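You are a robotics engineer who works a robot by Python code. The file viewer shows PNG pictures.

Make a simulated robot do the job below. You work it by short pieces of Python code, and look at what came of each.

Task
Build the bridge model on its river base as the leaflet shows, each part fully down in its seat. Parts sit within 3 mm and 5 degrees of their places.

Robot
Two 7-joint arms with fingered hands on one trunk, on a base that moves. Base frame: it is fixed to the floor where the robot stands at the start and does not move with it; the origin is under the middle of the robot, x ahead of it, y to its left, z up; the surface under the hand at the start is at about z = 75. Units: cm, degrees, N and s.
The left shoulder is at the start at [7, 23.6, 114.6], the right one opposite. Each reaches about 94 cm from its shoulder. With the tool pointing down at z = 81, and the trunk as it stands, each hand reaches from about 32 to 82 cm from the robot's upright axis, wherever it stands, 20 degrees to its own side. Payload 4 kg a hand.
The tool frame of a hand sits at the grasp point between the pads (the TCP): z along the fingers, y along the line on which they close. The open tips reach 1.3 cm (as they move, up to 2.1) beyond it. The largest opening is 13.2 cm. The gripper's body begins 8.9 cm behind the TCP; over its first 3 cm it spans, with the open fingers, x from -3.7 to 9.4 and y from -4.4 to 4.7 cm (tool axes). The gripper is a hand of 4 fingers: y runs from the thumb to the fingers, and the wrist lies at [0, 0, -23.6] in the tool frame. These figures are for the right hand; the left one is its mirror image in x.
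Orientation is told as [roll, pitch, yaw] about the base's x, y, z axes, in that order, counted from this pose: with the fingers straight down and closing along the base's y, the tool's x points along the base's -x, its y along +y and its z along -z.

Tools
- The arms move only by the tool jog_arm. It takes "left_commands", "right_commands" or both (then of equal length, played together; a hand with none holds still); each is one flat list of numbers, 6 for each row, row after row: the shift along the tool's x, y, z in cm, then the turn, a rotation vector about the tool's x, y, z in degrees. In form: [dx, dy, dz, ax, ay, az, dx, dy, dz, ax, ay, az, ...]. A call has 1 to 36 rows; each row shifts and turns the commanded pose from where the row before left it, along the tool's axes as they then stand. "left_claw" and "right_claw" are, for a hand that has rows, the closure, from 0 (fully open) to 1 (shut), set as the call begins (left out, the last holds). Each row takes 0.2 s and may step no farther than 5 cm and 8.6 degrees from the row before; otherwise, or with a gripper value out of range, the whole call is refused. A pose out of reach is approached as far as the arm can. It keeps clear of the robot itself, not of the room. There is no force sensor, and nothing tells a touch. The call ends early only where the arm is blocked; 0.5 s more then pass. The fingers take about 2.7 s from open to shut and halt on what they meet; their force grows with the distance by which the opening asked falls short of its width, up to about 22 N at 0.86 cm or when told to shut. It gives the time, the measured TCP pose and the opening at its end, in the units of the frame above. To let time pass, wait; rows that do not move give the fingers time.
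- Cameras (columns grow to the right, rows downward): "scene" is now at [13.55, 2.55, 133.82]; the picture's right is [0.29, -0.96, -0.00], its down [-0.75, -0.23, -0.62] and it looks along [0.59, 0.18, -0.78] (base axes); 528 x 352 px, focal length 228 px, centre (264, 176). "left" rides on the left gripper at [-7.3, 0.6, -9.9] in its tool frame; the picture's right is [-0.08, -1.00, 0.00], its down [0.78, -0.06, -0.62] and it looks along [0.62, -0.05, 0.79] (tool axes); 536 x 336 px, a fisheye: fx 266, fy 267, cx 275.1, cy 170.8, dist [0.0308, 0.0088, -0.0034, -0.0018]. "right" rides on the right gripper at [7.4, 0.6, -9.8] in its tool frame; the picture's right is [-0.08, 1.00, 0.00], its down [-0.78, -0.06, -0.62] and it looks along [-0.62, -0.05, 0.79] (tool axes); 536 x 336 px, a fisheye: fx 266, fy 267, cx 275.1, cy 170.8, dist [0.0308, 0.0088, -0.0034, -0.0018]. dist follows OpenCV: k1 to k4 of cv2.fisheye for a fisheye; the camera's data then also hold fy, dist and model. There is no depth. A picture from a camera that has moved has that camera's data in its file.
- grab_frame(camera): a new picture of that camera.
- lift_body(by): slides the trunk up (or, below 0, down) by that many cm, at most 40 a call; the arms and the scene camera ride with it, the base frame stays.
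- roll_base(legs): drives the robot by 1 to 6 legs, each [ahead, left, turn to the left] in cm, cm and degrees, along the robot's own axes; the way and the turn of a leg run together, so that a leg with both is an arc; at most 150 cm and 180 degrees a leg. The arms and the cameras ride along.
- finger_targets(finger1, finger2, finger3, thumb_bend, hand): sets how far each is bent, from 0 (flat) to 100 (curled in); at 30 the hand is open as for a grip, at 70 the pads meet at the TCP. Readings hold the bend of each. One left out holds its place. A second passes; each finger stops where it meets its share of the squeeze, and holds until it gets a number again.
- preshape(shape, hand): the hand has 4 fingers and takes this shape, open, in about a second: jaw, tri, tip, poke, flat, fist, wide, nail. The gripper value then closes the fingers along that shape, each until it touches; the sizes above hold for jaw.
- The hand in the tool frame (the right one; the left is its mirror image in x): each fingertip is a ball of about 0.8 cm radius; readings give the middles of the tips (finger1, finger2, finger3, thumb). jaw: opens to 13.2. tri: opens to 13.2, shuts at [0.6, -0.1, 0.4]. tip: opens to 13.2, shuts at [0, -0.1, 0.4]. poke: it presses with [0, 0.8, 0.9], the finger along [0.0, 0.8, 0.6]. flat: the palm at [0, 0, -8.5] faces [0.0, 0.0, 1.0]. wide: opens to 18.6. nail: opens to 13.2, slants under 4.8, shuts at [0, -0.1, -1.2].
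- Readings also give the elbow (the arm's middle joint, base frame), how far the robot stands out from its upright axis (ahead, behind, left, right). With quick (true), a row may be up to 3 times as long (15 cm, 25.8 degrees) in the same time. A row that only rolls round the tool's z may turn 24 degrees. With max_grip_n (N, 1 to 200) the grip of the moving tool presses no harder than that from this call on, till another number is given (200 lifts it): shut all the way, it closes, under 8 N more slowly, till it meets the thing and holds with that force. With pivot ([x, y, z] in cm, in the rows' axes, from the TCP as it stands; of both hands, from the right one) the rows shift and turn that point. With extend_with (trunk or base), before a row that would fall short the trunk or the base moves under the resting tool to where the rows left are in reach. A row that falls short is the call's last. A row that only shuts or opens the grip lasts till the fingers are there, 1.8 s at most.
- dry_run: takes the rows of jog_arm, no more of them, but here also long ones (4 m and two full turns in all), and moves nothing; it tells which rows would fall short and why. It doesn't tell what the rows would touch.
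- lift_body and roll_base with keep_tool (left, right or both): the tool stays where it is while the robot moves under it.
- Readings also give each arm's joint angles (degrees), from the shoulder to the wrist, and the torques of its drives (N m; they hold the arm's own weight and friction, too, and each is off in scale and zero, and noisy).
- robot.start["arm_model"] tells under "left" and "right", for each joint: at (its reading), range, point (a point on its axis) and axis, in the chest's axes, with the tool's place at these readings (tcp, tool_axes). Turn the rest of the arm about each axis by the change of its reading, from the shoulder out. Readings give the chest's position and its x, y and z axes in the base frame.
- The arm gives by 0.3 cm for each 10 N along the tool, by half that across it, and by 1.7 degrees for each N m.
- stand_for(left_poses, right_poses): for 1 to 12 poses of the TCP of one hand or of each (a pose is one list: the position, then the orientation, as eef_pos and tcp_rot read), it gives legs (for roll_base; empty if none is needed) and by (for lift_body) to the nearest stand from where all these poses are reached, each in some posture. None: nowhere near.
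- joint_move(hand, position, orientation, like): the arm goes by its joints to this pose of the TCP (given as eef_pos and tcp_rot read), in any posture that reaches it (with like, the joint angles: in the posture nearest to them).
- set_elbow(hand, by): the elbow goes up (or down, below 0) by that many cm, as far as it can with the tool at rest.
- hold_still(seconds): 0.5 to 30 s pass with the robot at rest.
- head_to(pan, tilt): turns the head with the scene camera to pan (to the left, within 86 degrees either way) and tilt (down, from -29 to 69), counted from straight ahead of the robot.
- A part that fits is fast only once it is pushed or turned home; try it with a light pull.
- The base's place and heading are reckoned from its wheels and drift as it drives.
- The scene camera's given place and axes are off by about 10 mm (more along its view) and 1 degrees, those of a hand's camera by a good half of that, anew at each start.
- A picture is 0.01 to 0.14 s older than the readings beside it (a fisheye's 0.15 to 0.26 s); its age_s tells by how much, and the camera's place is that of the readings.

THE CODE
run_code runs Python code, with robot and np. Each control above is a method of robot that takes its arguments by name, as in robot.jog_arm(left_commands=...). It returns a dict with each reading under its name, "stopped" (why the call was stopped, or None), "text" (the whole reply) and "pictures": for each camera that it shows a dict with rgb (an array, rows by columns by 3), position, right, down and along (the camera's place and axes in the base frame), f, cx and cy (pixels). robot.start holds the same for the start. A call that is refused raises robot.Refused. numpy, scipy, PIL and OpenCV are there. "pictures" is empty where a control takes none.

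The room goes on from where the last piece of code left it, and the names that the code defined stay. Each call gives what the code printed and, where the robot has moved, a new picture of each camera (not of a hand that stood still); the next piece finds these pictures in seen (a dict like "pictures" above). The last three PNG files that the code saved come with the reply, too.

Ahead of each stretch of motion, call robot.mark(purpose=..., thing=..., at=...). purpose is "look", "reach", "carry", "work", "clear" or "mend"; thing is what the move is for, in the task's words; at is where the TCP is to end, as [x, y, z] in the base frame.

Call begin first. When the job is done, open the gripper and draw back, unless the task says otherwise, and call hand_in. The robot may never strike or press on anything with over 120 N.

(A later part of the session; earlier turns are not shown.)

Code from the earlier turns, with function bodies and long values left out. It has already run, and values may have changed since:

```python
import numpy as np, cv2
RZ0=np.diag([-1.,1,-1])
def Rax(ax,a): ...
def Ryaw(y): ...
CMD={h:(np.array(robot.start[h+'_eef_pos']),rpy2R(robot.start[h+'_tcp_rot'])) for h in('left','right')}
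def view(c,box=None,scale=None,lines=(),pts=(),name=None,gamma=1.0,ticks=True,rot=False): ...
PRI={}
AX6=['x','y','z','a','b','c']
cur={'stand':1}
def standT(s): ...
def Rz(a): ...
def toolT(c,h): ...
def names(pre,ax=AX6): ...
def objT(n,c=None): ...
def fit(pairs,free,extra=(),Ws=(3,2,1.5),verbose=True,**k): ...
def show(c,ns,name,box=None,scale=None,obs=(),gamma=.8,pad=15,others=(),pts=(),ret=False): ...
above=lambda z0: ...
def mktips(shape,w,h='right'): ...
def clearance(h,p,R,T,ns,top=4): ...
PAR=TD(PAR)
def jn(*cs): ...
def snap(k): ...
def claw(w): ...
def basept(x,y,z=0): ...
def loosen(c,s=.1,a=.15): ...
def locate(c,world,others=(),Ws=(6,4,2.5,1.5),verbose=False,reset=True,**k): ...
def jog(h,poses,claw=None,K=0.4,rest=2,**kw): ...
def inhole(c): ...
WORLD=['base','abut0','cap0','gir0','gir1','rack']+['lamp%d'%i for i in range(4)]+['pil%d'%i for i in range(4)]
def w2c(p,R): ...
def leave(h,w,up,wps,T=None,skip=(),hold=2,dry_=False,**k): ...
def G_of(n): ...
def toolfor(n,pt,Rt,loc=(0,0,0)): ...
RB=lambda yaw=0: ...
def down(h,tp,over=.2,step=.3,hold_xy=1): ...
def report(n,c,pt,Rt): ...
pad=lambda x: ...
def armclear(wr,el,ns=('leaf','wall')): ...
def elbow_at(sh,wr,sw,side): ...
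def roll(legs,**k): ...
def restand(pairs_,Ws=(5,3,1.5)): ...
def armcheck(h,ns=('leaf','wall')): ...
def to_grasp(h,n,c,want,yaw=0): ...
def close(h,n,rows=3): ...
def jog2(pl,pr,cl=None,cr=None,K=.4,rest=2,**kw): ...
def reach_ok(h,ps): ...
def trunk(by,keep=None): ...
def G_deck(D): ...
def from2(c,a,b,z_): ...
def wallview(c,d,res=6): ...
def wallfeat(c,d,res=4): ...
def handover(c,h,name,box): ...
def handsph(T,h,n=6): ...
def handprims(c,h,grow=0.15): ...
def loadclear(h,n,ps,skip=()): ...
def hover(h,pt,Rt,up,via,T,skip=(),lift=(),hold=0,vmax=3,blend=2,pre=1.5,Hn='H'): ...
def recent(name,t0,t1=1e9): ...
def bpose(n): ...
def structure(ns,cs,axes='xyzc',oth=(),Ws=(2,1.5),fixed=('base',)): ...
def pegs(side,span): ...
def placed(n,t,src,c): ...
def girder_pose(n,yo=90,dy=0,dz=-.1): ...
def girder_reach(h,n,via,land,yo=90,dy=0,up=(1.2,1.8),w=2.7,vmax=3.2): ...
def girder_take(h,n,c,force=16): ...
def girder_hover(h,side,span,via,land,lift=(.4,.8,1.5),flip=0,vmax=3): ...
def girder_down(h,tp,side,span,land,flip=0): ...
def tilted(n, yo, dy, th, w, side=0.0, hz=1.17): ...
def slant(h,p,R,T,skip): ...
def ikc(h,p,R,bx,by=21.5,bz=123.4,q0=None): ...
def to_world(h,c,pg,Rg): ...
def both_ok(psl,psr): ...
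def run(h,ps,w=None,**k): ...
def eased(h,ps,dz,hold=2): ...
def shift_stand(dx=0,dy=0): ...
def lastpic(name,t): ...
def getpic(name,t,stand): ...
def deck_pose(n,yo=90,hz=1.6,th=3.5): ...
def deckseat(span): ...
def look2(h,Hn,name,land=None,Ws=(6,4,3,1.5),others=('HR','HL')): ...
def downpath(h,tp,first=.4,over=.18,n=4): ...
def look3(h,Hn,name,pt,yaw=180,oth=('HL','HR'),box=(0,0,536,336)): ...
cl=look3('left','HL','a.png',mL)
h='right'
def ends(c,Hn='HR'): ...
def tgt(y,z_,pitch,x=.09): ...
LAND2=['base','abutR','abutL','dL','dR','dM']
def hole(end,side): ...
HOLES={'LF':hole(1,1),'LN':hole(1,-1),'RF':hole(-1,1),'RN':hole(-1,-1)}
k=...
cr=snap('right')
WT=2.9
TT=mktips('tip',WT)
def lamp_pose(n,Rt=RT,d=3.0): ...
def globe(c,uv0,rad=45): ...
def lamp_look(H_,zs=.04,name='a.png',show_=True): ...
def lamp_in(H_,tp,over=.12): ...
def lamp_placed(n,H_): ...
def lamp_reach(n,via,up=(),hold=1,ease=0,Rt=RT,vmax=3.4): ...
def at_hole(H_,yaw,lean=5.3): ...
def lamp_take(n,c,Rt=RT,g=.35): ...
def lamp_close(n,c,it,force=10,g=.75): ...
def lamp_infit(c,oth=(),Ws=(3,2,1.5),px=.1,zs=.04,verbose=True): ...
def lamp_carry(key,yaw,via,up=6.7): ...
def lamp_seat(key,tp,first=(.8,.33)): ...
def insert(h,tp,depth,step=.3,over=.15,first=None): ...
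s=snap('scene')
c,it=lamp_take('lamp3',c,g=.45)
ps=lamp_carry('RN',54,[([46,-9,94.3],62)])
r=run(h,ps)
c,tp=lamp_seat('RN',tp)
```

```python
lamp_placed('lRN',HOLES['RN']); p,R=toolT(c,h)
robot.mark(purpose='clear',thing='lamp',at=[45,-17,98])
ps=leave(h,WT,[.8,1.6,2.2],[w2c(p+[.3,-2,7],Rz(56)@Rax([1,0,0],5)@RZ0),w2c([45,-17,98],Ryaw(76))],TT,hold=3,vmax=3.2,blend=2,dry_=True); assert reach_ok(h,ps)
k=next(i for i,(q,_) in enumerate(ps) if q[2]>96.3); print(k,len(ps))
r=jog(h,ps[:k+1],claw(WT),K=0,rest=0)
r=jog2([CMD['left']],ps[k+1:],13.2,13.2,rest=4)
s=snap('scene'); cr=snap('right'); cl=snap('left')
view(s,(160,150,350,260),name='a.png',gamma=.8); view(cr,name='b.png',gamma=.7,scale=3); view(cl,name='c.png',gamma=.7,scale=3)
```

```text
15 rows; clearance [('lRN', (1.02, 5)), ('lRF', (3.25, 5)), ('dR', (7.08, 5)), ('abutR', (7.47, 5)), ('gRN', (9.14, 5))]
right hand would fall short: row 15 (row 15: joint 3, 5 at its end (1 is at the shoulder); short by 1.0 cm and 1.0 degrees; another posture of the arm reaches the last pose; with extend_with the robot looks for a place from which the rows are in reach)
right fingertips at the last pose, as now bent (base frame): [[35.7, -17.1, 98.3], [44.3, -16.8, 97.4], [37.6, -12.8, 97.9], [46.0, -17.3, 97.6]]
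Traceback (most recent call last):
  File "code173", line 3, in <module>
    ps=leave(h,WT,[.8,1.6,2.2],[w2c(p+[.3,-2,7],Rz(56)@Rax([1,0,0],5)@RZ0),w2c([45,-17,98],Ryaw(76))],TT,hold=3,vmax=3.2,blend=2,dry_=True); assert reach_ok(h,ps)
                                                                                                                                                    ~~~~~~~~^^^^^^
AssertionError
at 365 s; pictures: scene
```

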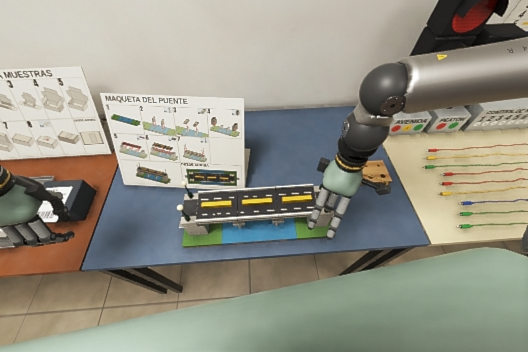

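```python
robot.mark(purpose='clear',thing='lamp',at=[48,-16,95])
ps=leave(h,WT,[.8,1.6,2.2],[w2c(p+[.3,-2,7],Rz(56)@Rax([1,0,0],5)@RZ0),w2c([43,-5,97],Rz(63)@Rax([1,0,0],3)@RZ0),w2c([48,-16,95],Ryaw(76))],TT,hold=3,vmax=3.2,blend=2,dry_=True); assert reach_ok(h,ps)
k=next(i for i,(q,_) in enumerate(ps) if q[2]>96.3); print(k,len(ps))
TO=mktips('tip',13.2); Rs,ts=standT(cur['stand']); print([clearance(h,Rs@q+ts,Rs@Q,TO,WORLD)[0] for q,Q in ps[k:]])
r=jog(h,ps[:k+1],claw(WT),K=0,rest=0)
r=jog2([CMD['left']],ps[k+1:],13.2,13.2,rest=4)
s=snap('scene'); cr=snap('right'); cl=snap('left')
view(s,(160,150,350,260),name='a.png',gamma=.8); view(cr,name='b.png',gamma=.7,scale=3); view(cl,name='c.png',gamma=.7,scale=3)
```

```text
15 rows; clearance [('lRN', (1.02, 5)), ('lRF', (3.25, 5)), ('dR', (7.08, 5)), ('abutR', (7.47, 5)), ('gRN', (9.14, 5))]
7 15
[('lRN', 5.45), ('lRN', 5.37), ('lRN', 6.69), ('lRN', 7.62), ('lRN', 9.41), ('lRN', 11.87), ('lRN', 13.84), ('lRN', 14.72)]
right t=368.2 pos [41.31  1.03 97.05] rot [ 4.6  0.  57.1] err [ 0.05  0.01 -0.05] [-0.  -0.  -0.1] w 2.69 
left t=371.1 pos [43.51 66.48 94.9 ] rot [ 3.6  0.1 90. ] err [ 0.08 -0.12 -0.06] [ 0.   0.1 -0. ] w 13.21 
right t=371.1 pos [ 48.12 -16.02  94.97] rot [ 0.   0.  75.7] err [ 0.08  0.05 -0.03] [-0.  -0.  -0.2] w 13.22 
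a.png box (160, 150, 350, 260) scale 7
b.png box (0, 0, 536, 336) scale 3
c.png box (0, 0, 536, 336) scale 3
at 371 s; pictures: scene, right, left, a.png, b.png, c.png
```

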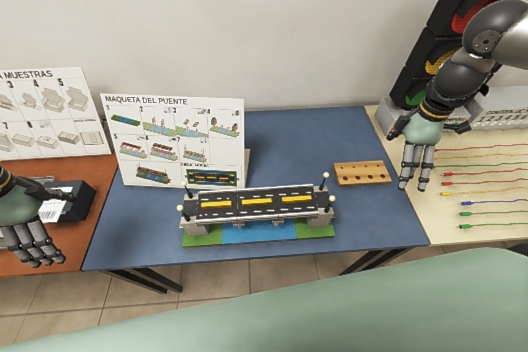

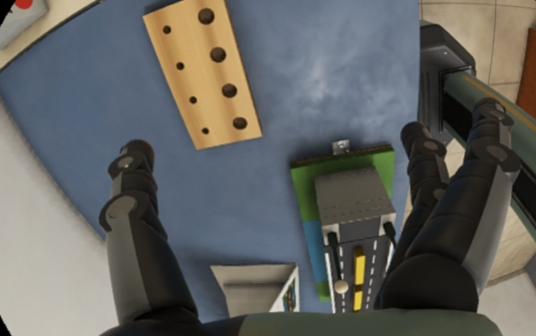

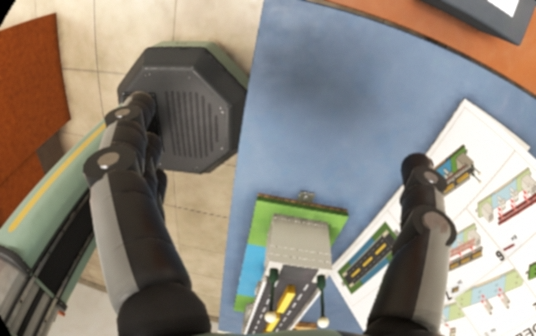

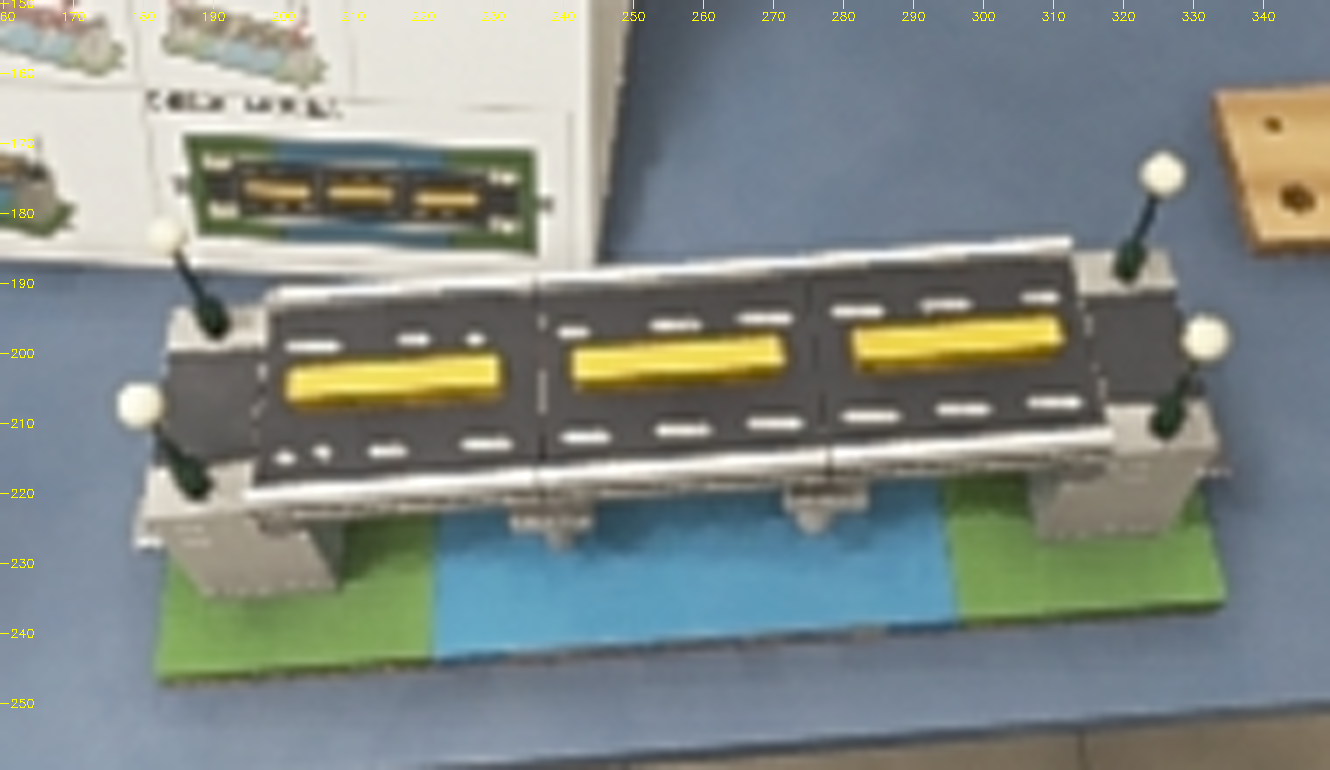

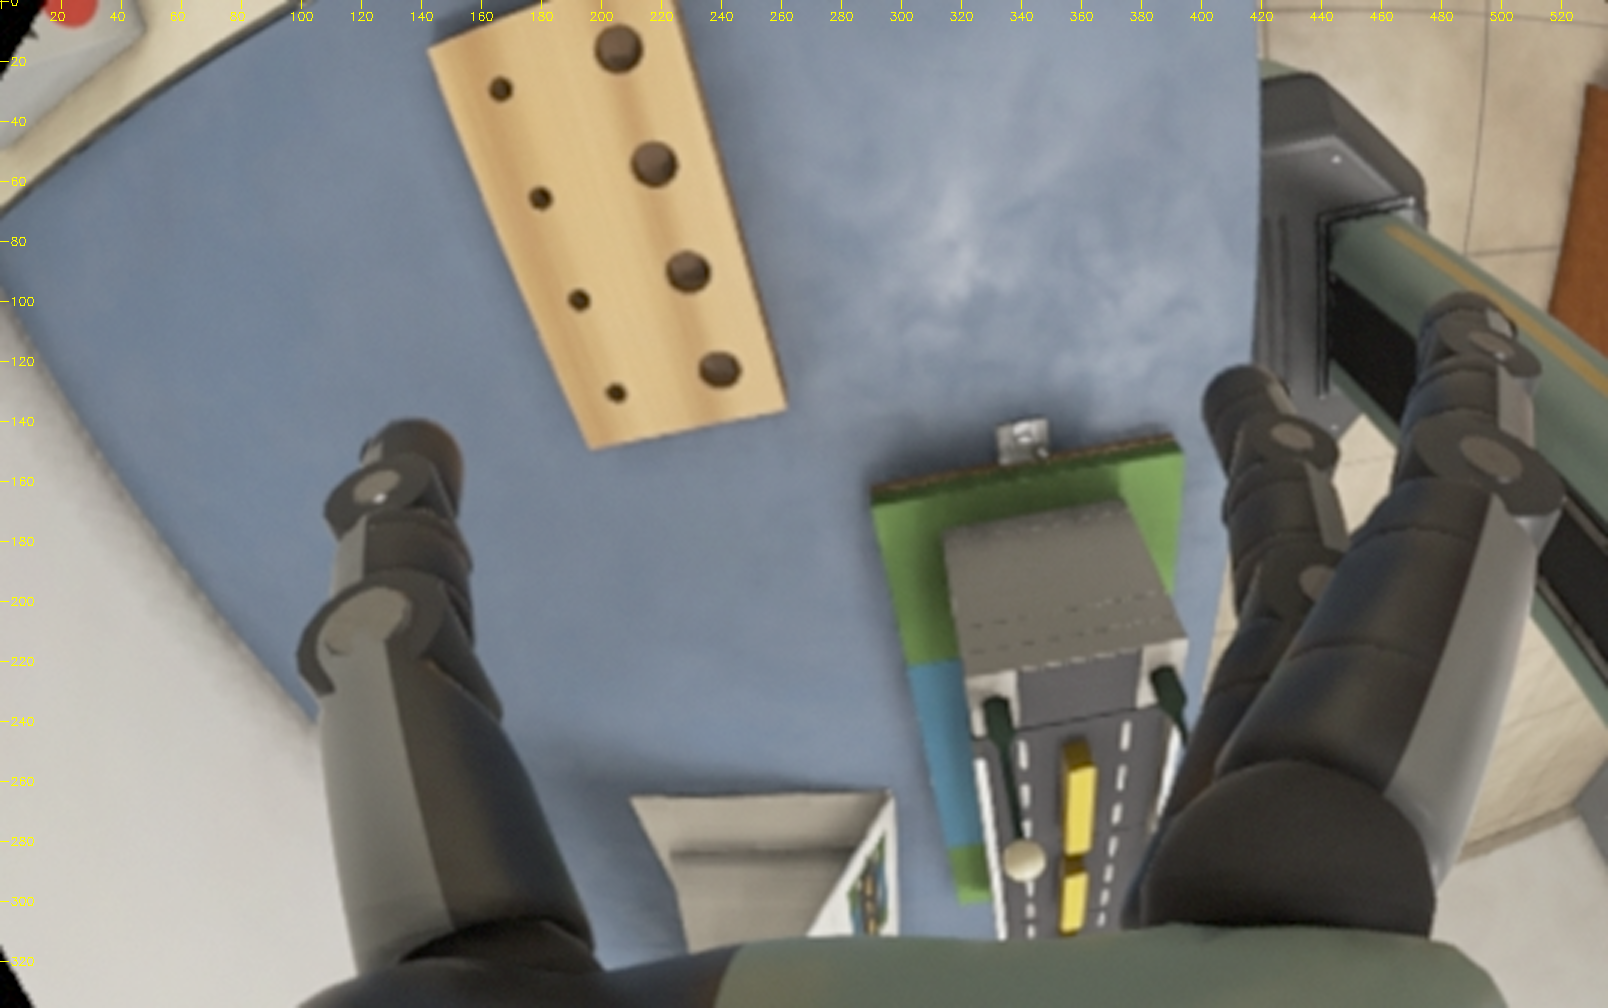

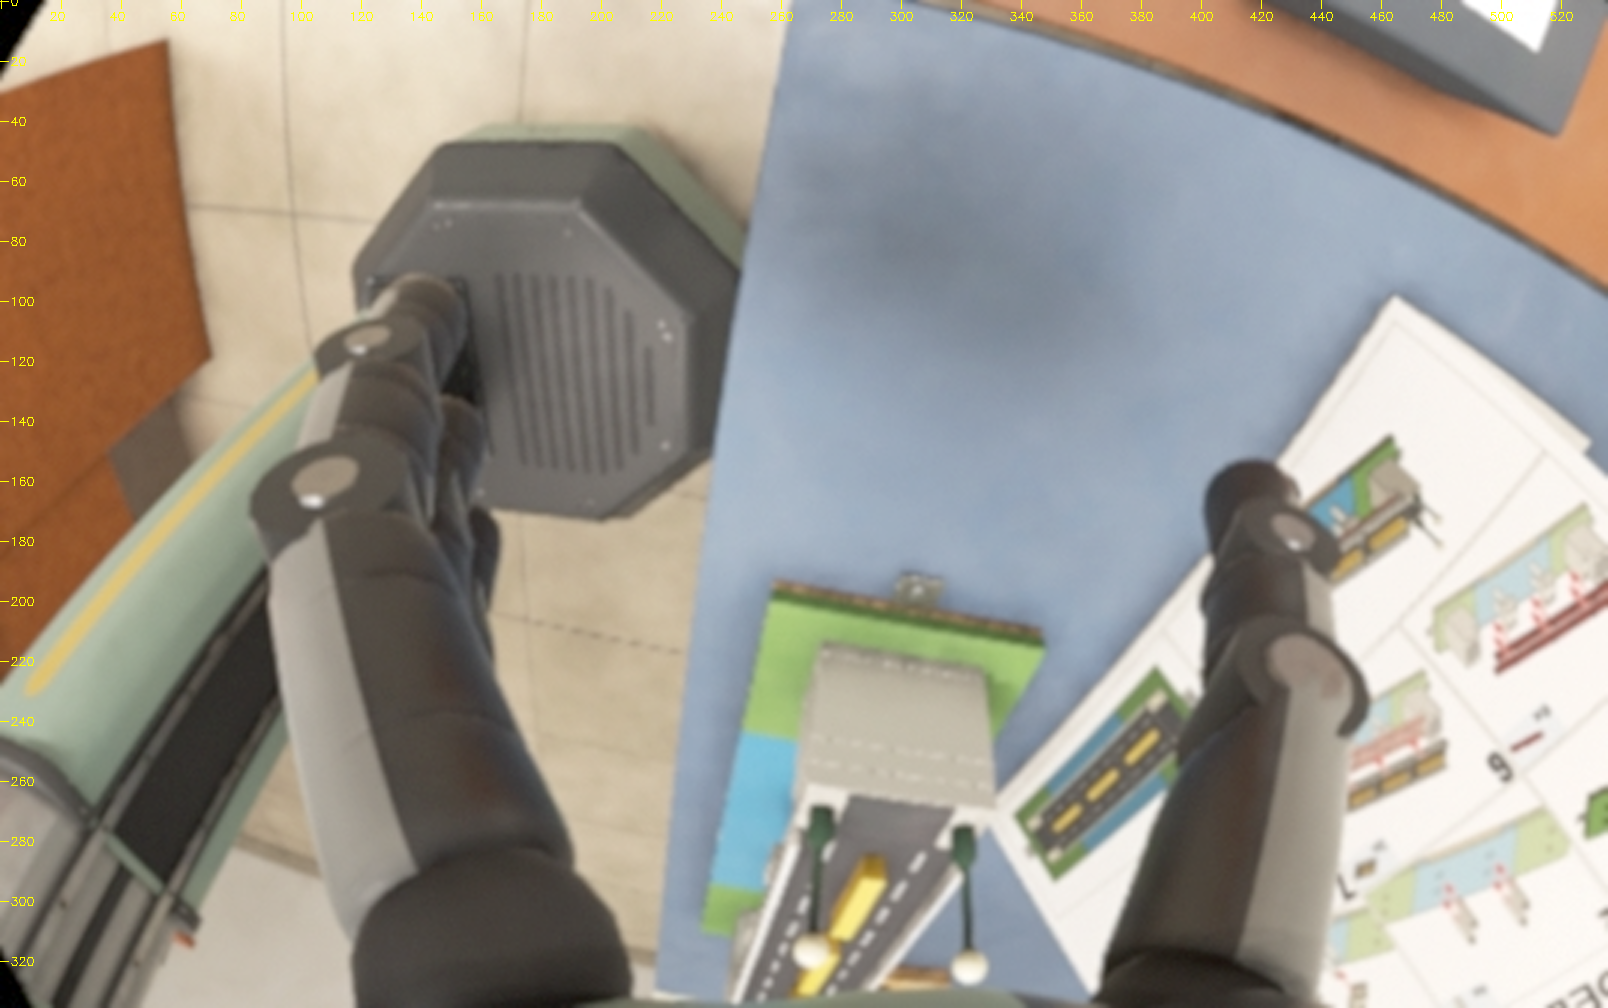

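```python
LL=['lLF','lLN','lRF','lRN']; PARTS=['abutR','abutL','dL','dM','dR']
pics=[s,cr,cl]
for x in pics: locate(x,LAND2,WORLD,sel=above(75.3))
for n in LL+PARTS:
    for a in AX6: PRI.pop(n+'.'+a,None)
prs=[(n,x,WORLD,dict(sel=above(75.3))) for x in pics for n in LL+PARTS+['base','capR','capL']]
ob=fit(prs,[k for n in LL for k in names(n,'xyzab')]+[k for n in PARTS for k in names(n)]+jn(*pics),Ws=(2.5,2,1.5),verbose=False)
nom={'abutR':(0,-17.7,9.12),'abutL':(0,17.7,9.12),'dL':(0,11,9.15),'dM':(0,0,9.15),'dR':(0,-11,9.15)}
for n in PARTS: p_,a_=bpose(n); print(n,'off',np.round(p_-nom[n],2),'angles',a_)
for n,(x,y) in zip(LL,((3.5,18.57),(-3.5,18.57),(3.5,-18.57),(-3.5,-18.57))):
    q,Q=objT(n); print(n,'foot off',np.round(RB().T@(q+Q@[0,0,-7.1]-basept(x,y,9.12)),2),'globe off',np.round(RB().T@(q-basept(x,y,16.22)),2),'lean %.1f'%np.degrees(np.arccos(Q[2,2])))
show(s,LL+PARTS+['capR','capL','base','pil1','pil3','rack','leaf'],'a.png',box=(95,85,400,260),others=WORLD)
show(cr,LL+PARTS+['base'],'b.png',box=(280,140,420,320),others=WORLD,gamma=.6); show(cl,LL+PARTS+['base'],'c.png',box=(225,185,360,336),others=WORLD,gamma=.7)
```

```text
locate scene [ 0.13 -0.11  0.02  0.11  0.09 -0.07] rms 1.19 [51, 74, 84, 112, 93, 87]
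locate right [-0.09 -0.01  0.02  0.11 -0.07 -0.17] rms 0.99 [41, 177, 4, 174, 69]
locate left [ 0.24 -0.25  0.18  0.24  0.07 -0.09] rms 1.52 [43, 6, 107, 130, 5, 57]
abutR off [-0.01  0.09  0.11] angles [-0.5 -0.2  0.1]
abutL off [-0.06 -0.08  0.07] angles [  -1.1    0.7 -180. ]
dL off [-0.04  0.02  0.1 ] angles [  1.4   0.4 179.7]
dM off [0.12 0.13 0.06] angles [ 0.1 -5.3 -0.2]
dR off [0.11 0.18 0.12] angles [  -0.4    0.8 -179.9]
lLF foot off [-0.1   0.06  0.03] globe off [ 0.01 -0.24  0.02] lean 2.5
lLN foot off [ 0.01 -0.08  0.06] globe off [-0.03 -0.01  0.06] lean 0.7
lRF foot off [-0.03  0.06  0.11] globe off [-0.05 -0.01  0.11] lean 0.6
lRN foot off [-0.06 -0.02  0.2 ] globe off [-0.12  0.11  0.2 ] lean 1.2
a.png box (95, 85, 400, 260) scale 4
b.png box (280, 140, 420, 320) scale 5
c.png box (225, 185, 360, 336) scale 6
at 371 s; pictures: a.png, b.png, c.png
```

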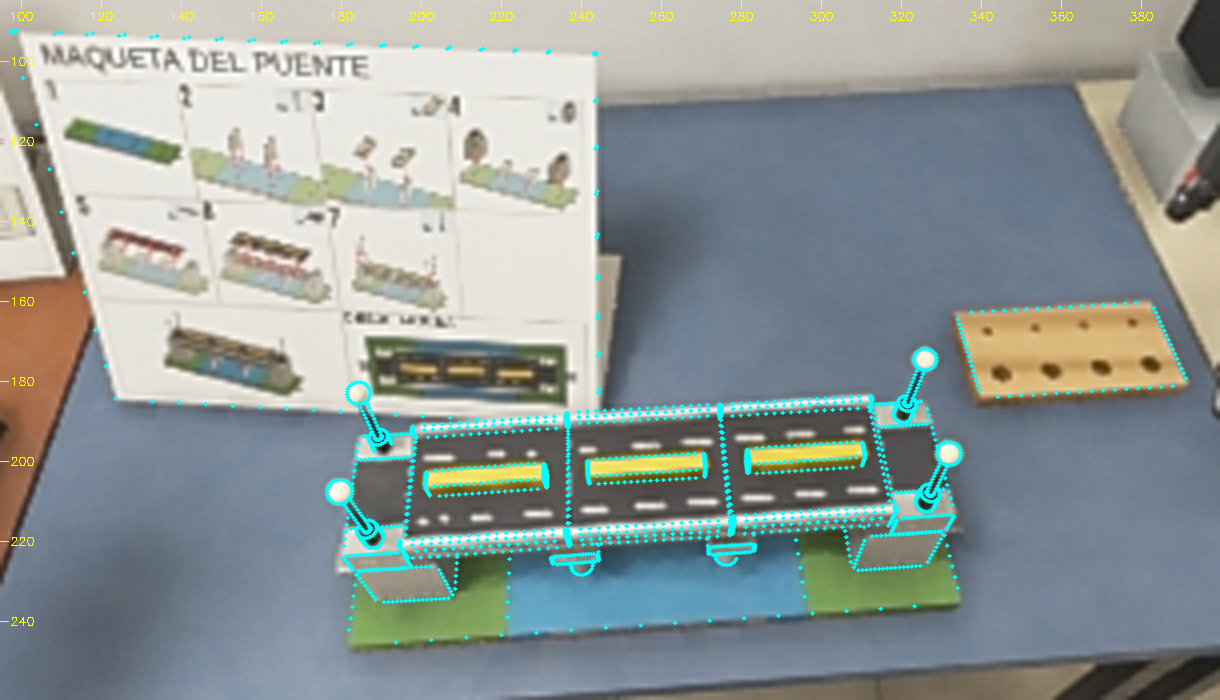

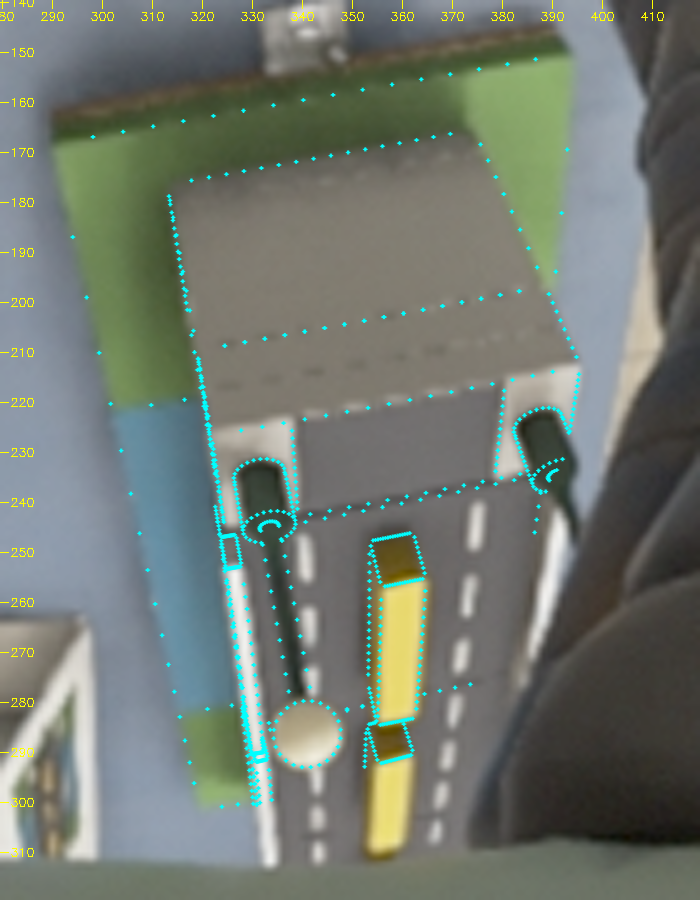

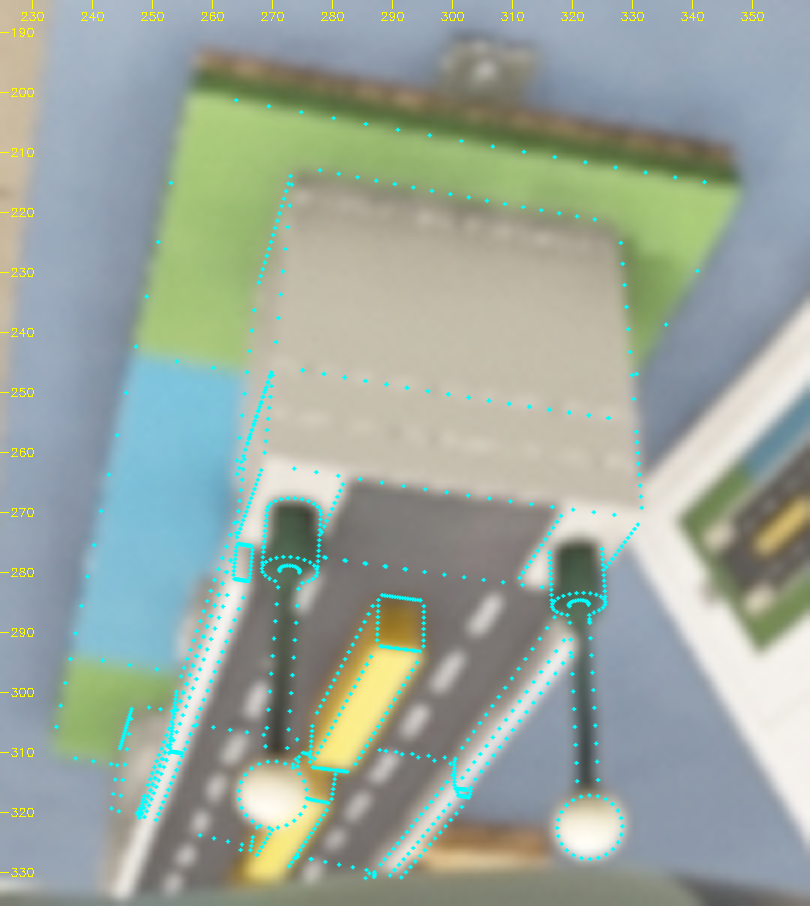

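```python
for n in PARTS:
    PAR[n+'.a']=0; PAR[n+'.b']=0; PAR[n+'.z']=PAR['base.z']+9.14
near=[x for x in recent('right',289,292)+recent('right',344,348)+recent('right',361,365)]
print([x['t'] for x in near])
prs=[]
for x in near+[s]:
    loosen(x,.15,.2); W_=[n for n in WORLD if n not in LL]+(['lRF'] if x['t']>350 else [])+(LL if x is s else [])
    prs+=[(n,x,W_+(['HR'] if 300<x['t']<366 else []),dict(sel=above(75.3))) for n in PARTS+['base']]
ob=fit(prs,[k for n in ('dL','dM','dR') for k in names(n)]+names('abutR','xyzc')+names('abutL','xyzc')+jn(*near,s),Ws=(2,1.5,1.5),verbose=False)
for n in PARTS: p_,a_=bpose(n); print(n,'off',np.round(p_-nom[n],2),'angles',a_)
show(near[0],['dL','dM','dR'],'a.png',others=WORLD,gamma=.6); view(s,(215,180,300,230),name='b.png',gamma=.8)
```

```text
[289.8, 344.3, 345.2, 347.3, 361.7, 362.6, 364.7]
abutR off [0.01 0.03 0.02] angles [ 0.   0.  -0.1]
abutL off [ 0.04 -0.04  0.1 ] angles [  0.    0.  179.8]
dL off [0.04 0.05 0.09] angles [-1.000e-01  3.000e-01  1.798e+02]
dM off [0.05 0.01 0.1 ] angles [ 0.2 -0.1  0. ]
dR off [0.11 0.11 0.07] angles [-6.000e-01 -1.000e-01 -1.797e+02]
a.png box (93, 0, 281, 249) scale 4
b.png box (215, 180, 300, 230) scale 17
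at 371 s; pictures: a.png, b.png
```

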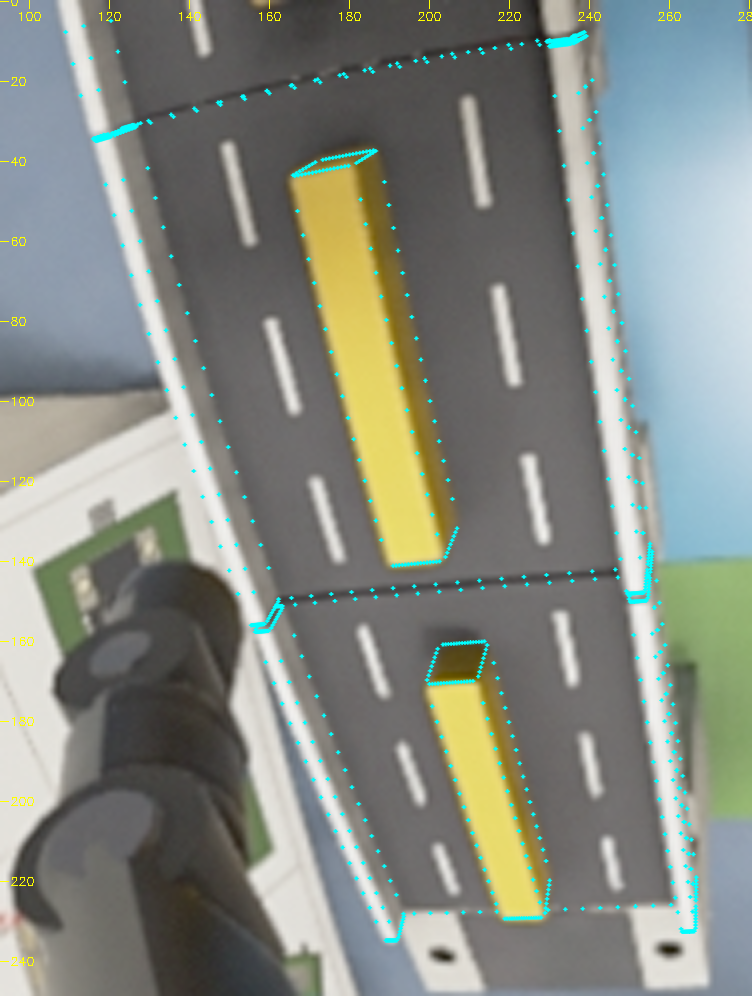

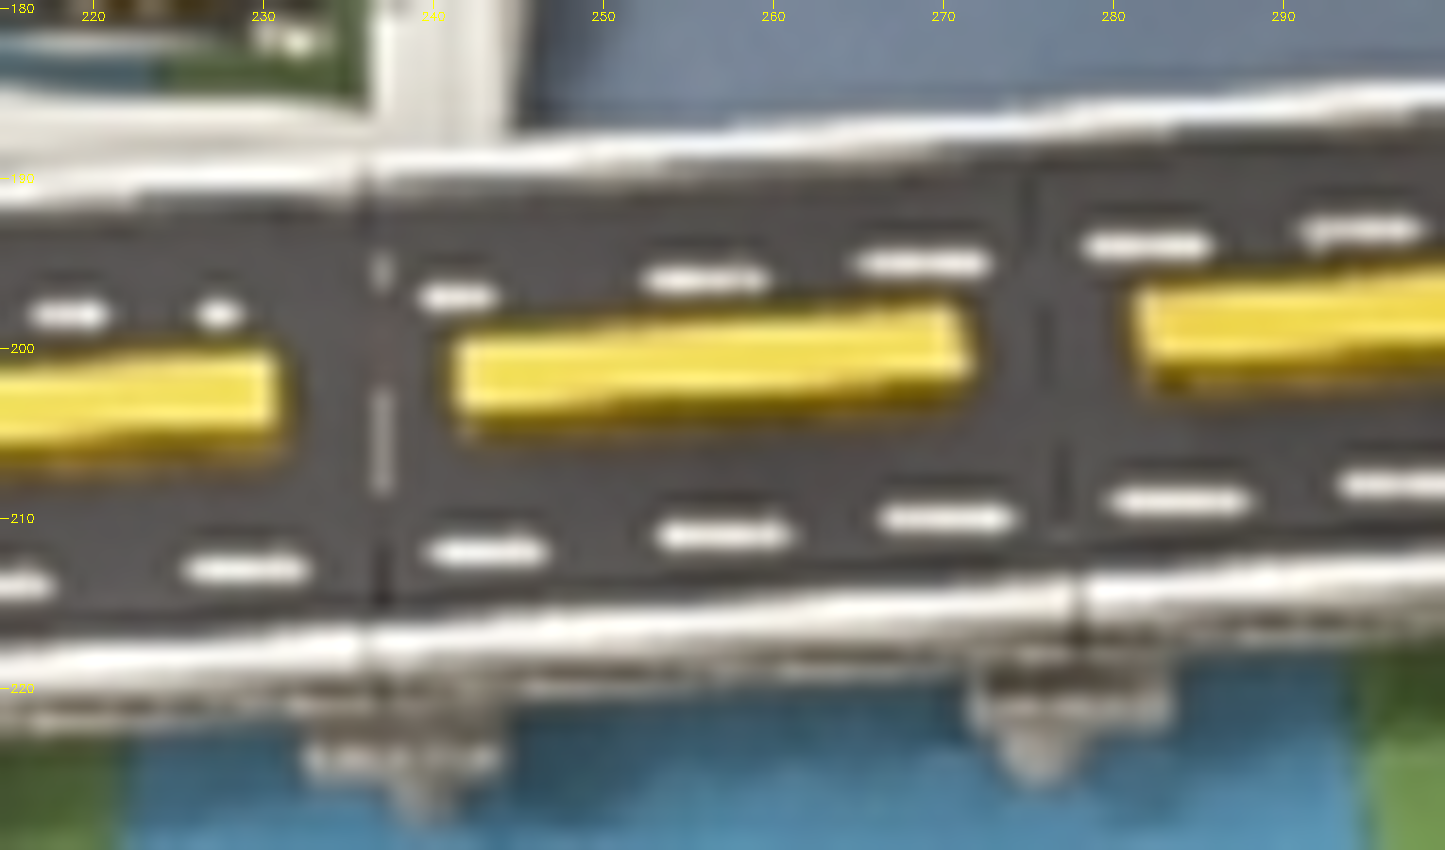

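Request:
hand_in()

```text
Handed in.
```

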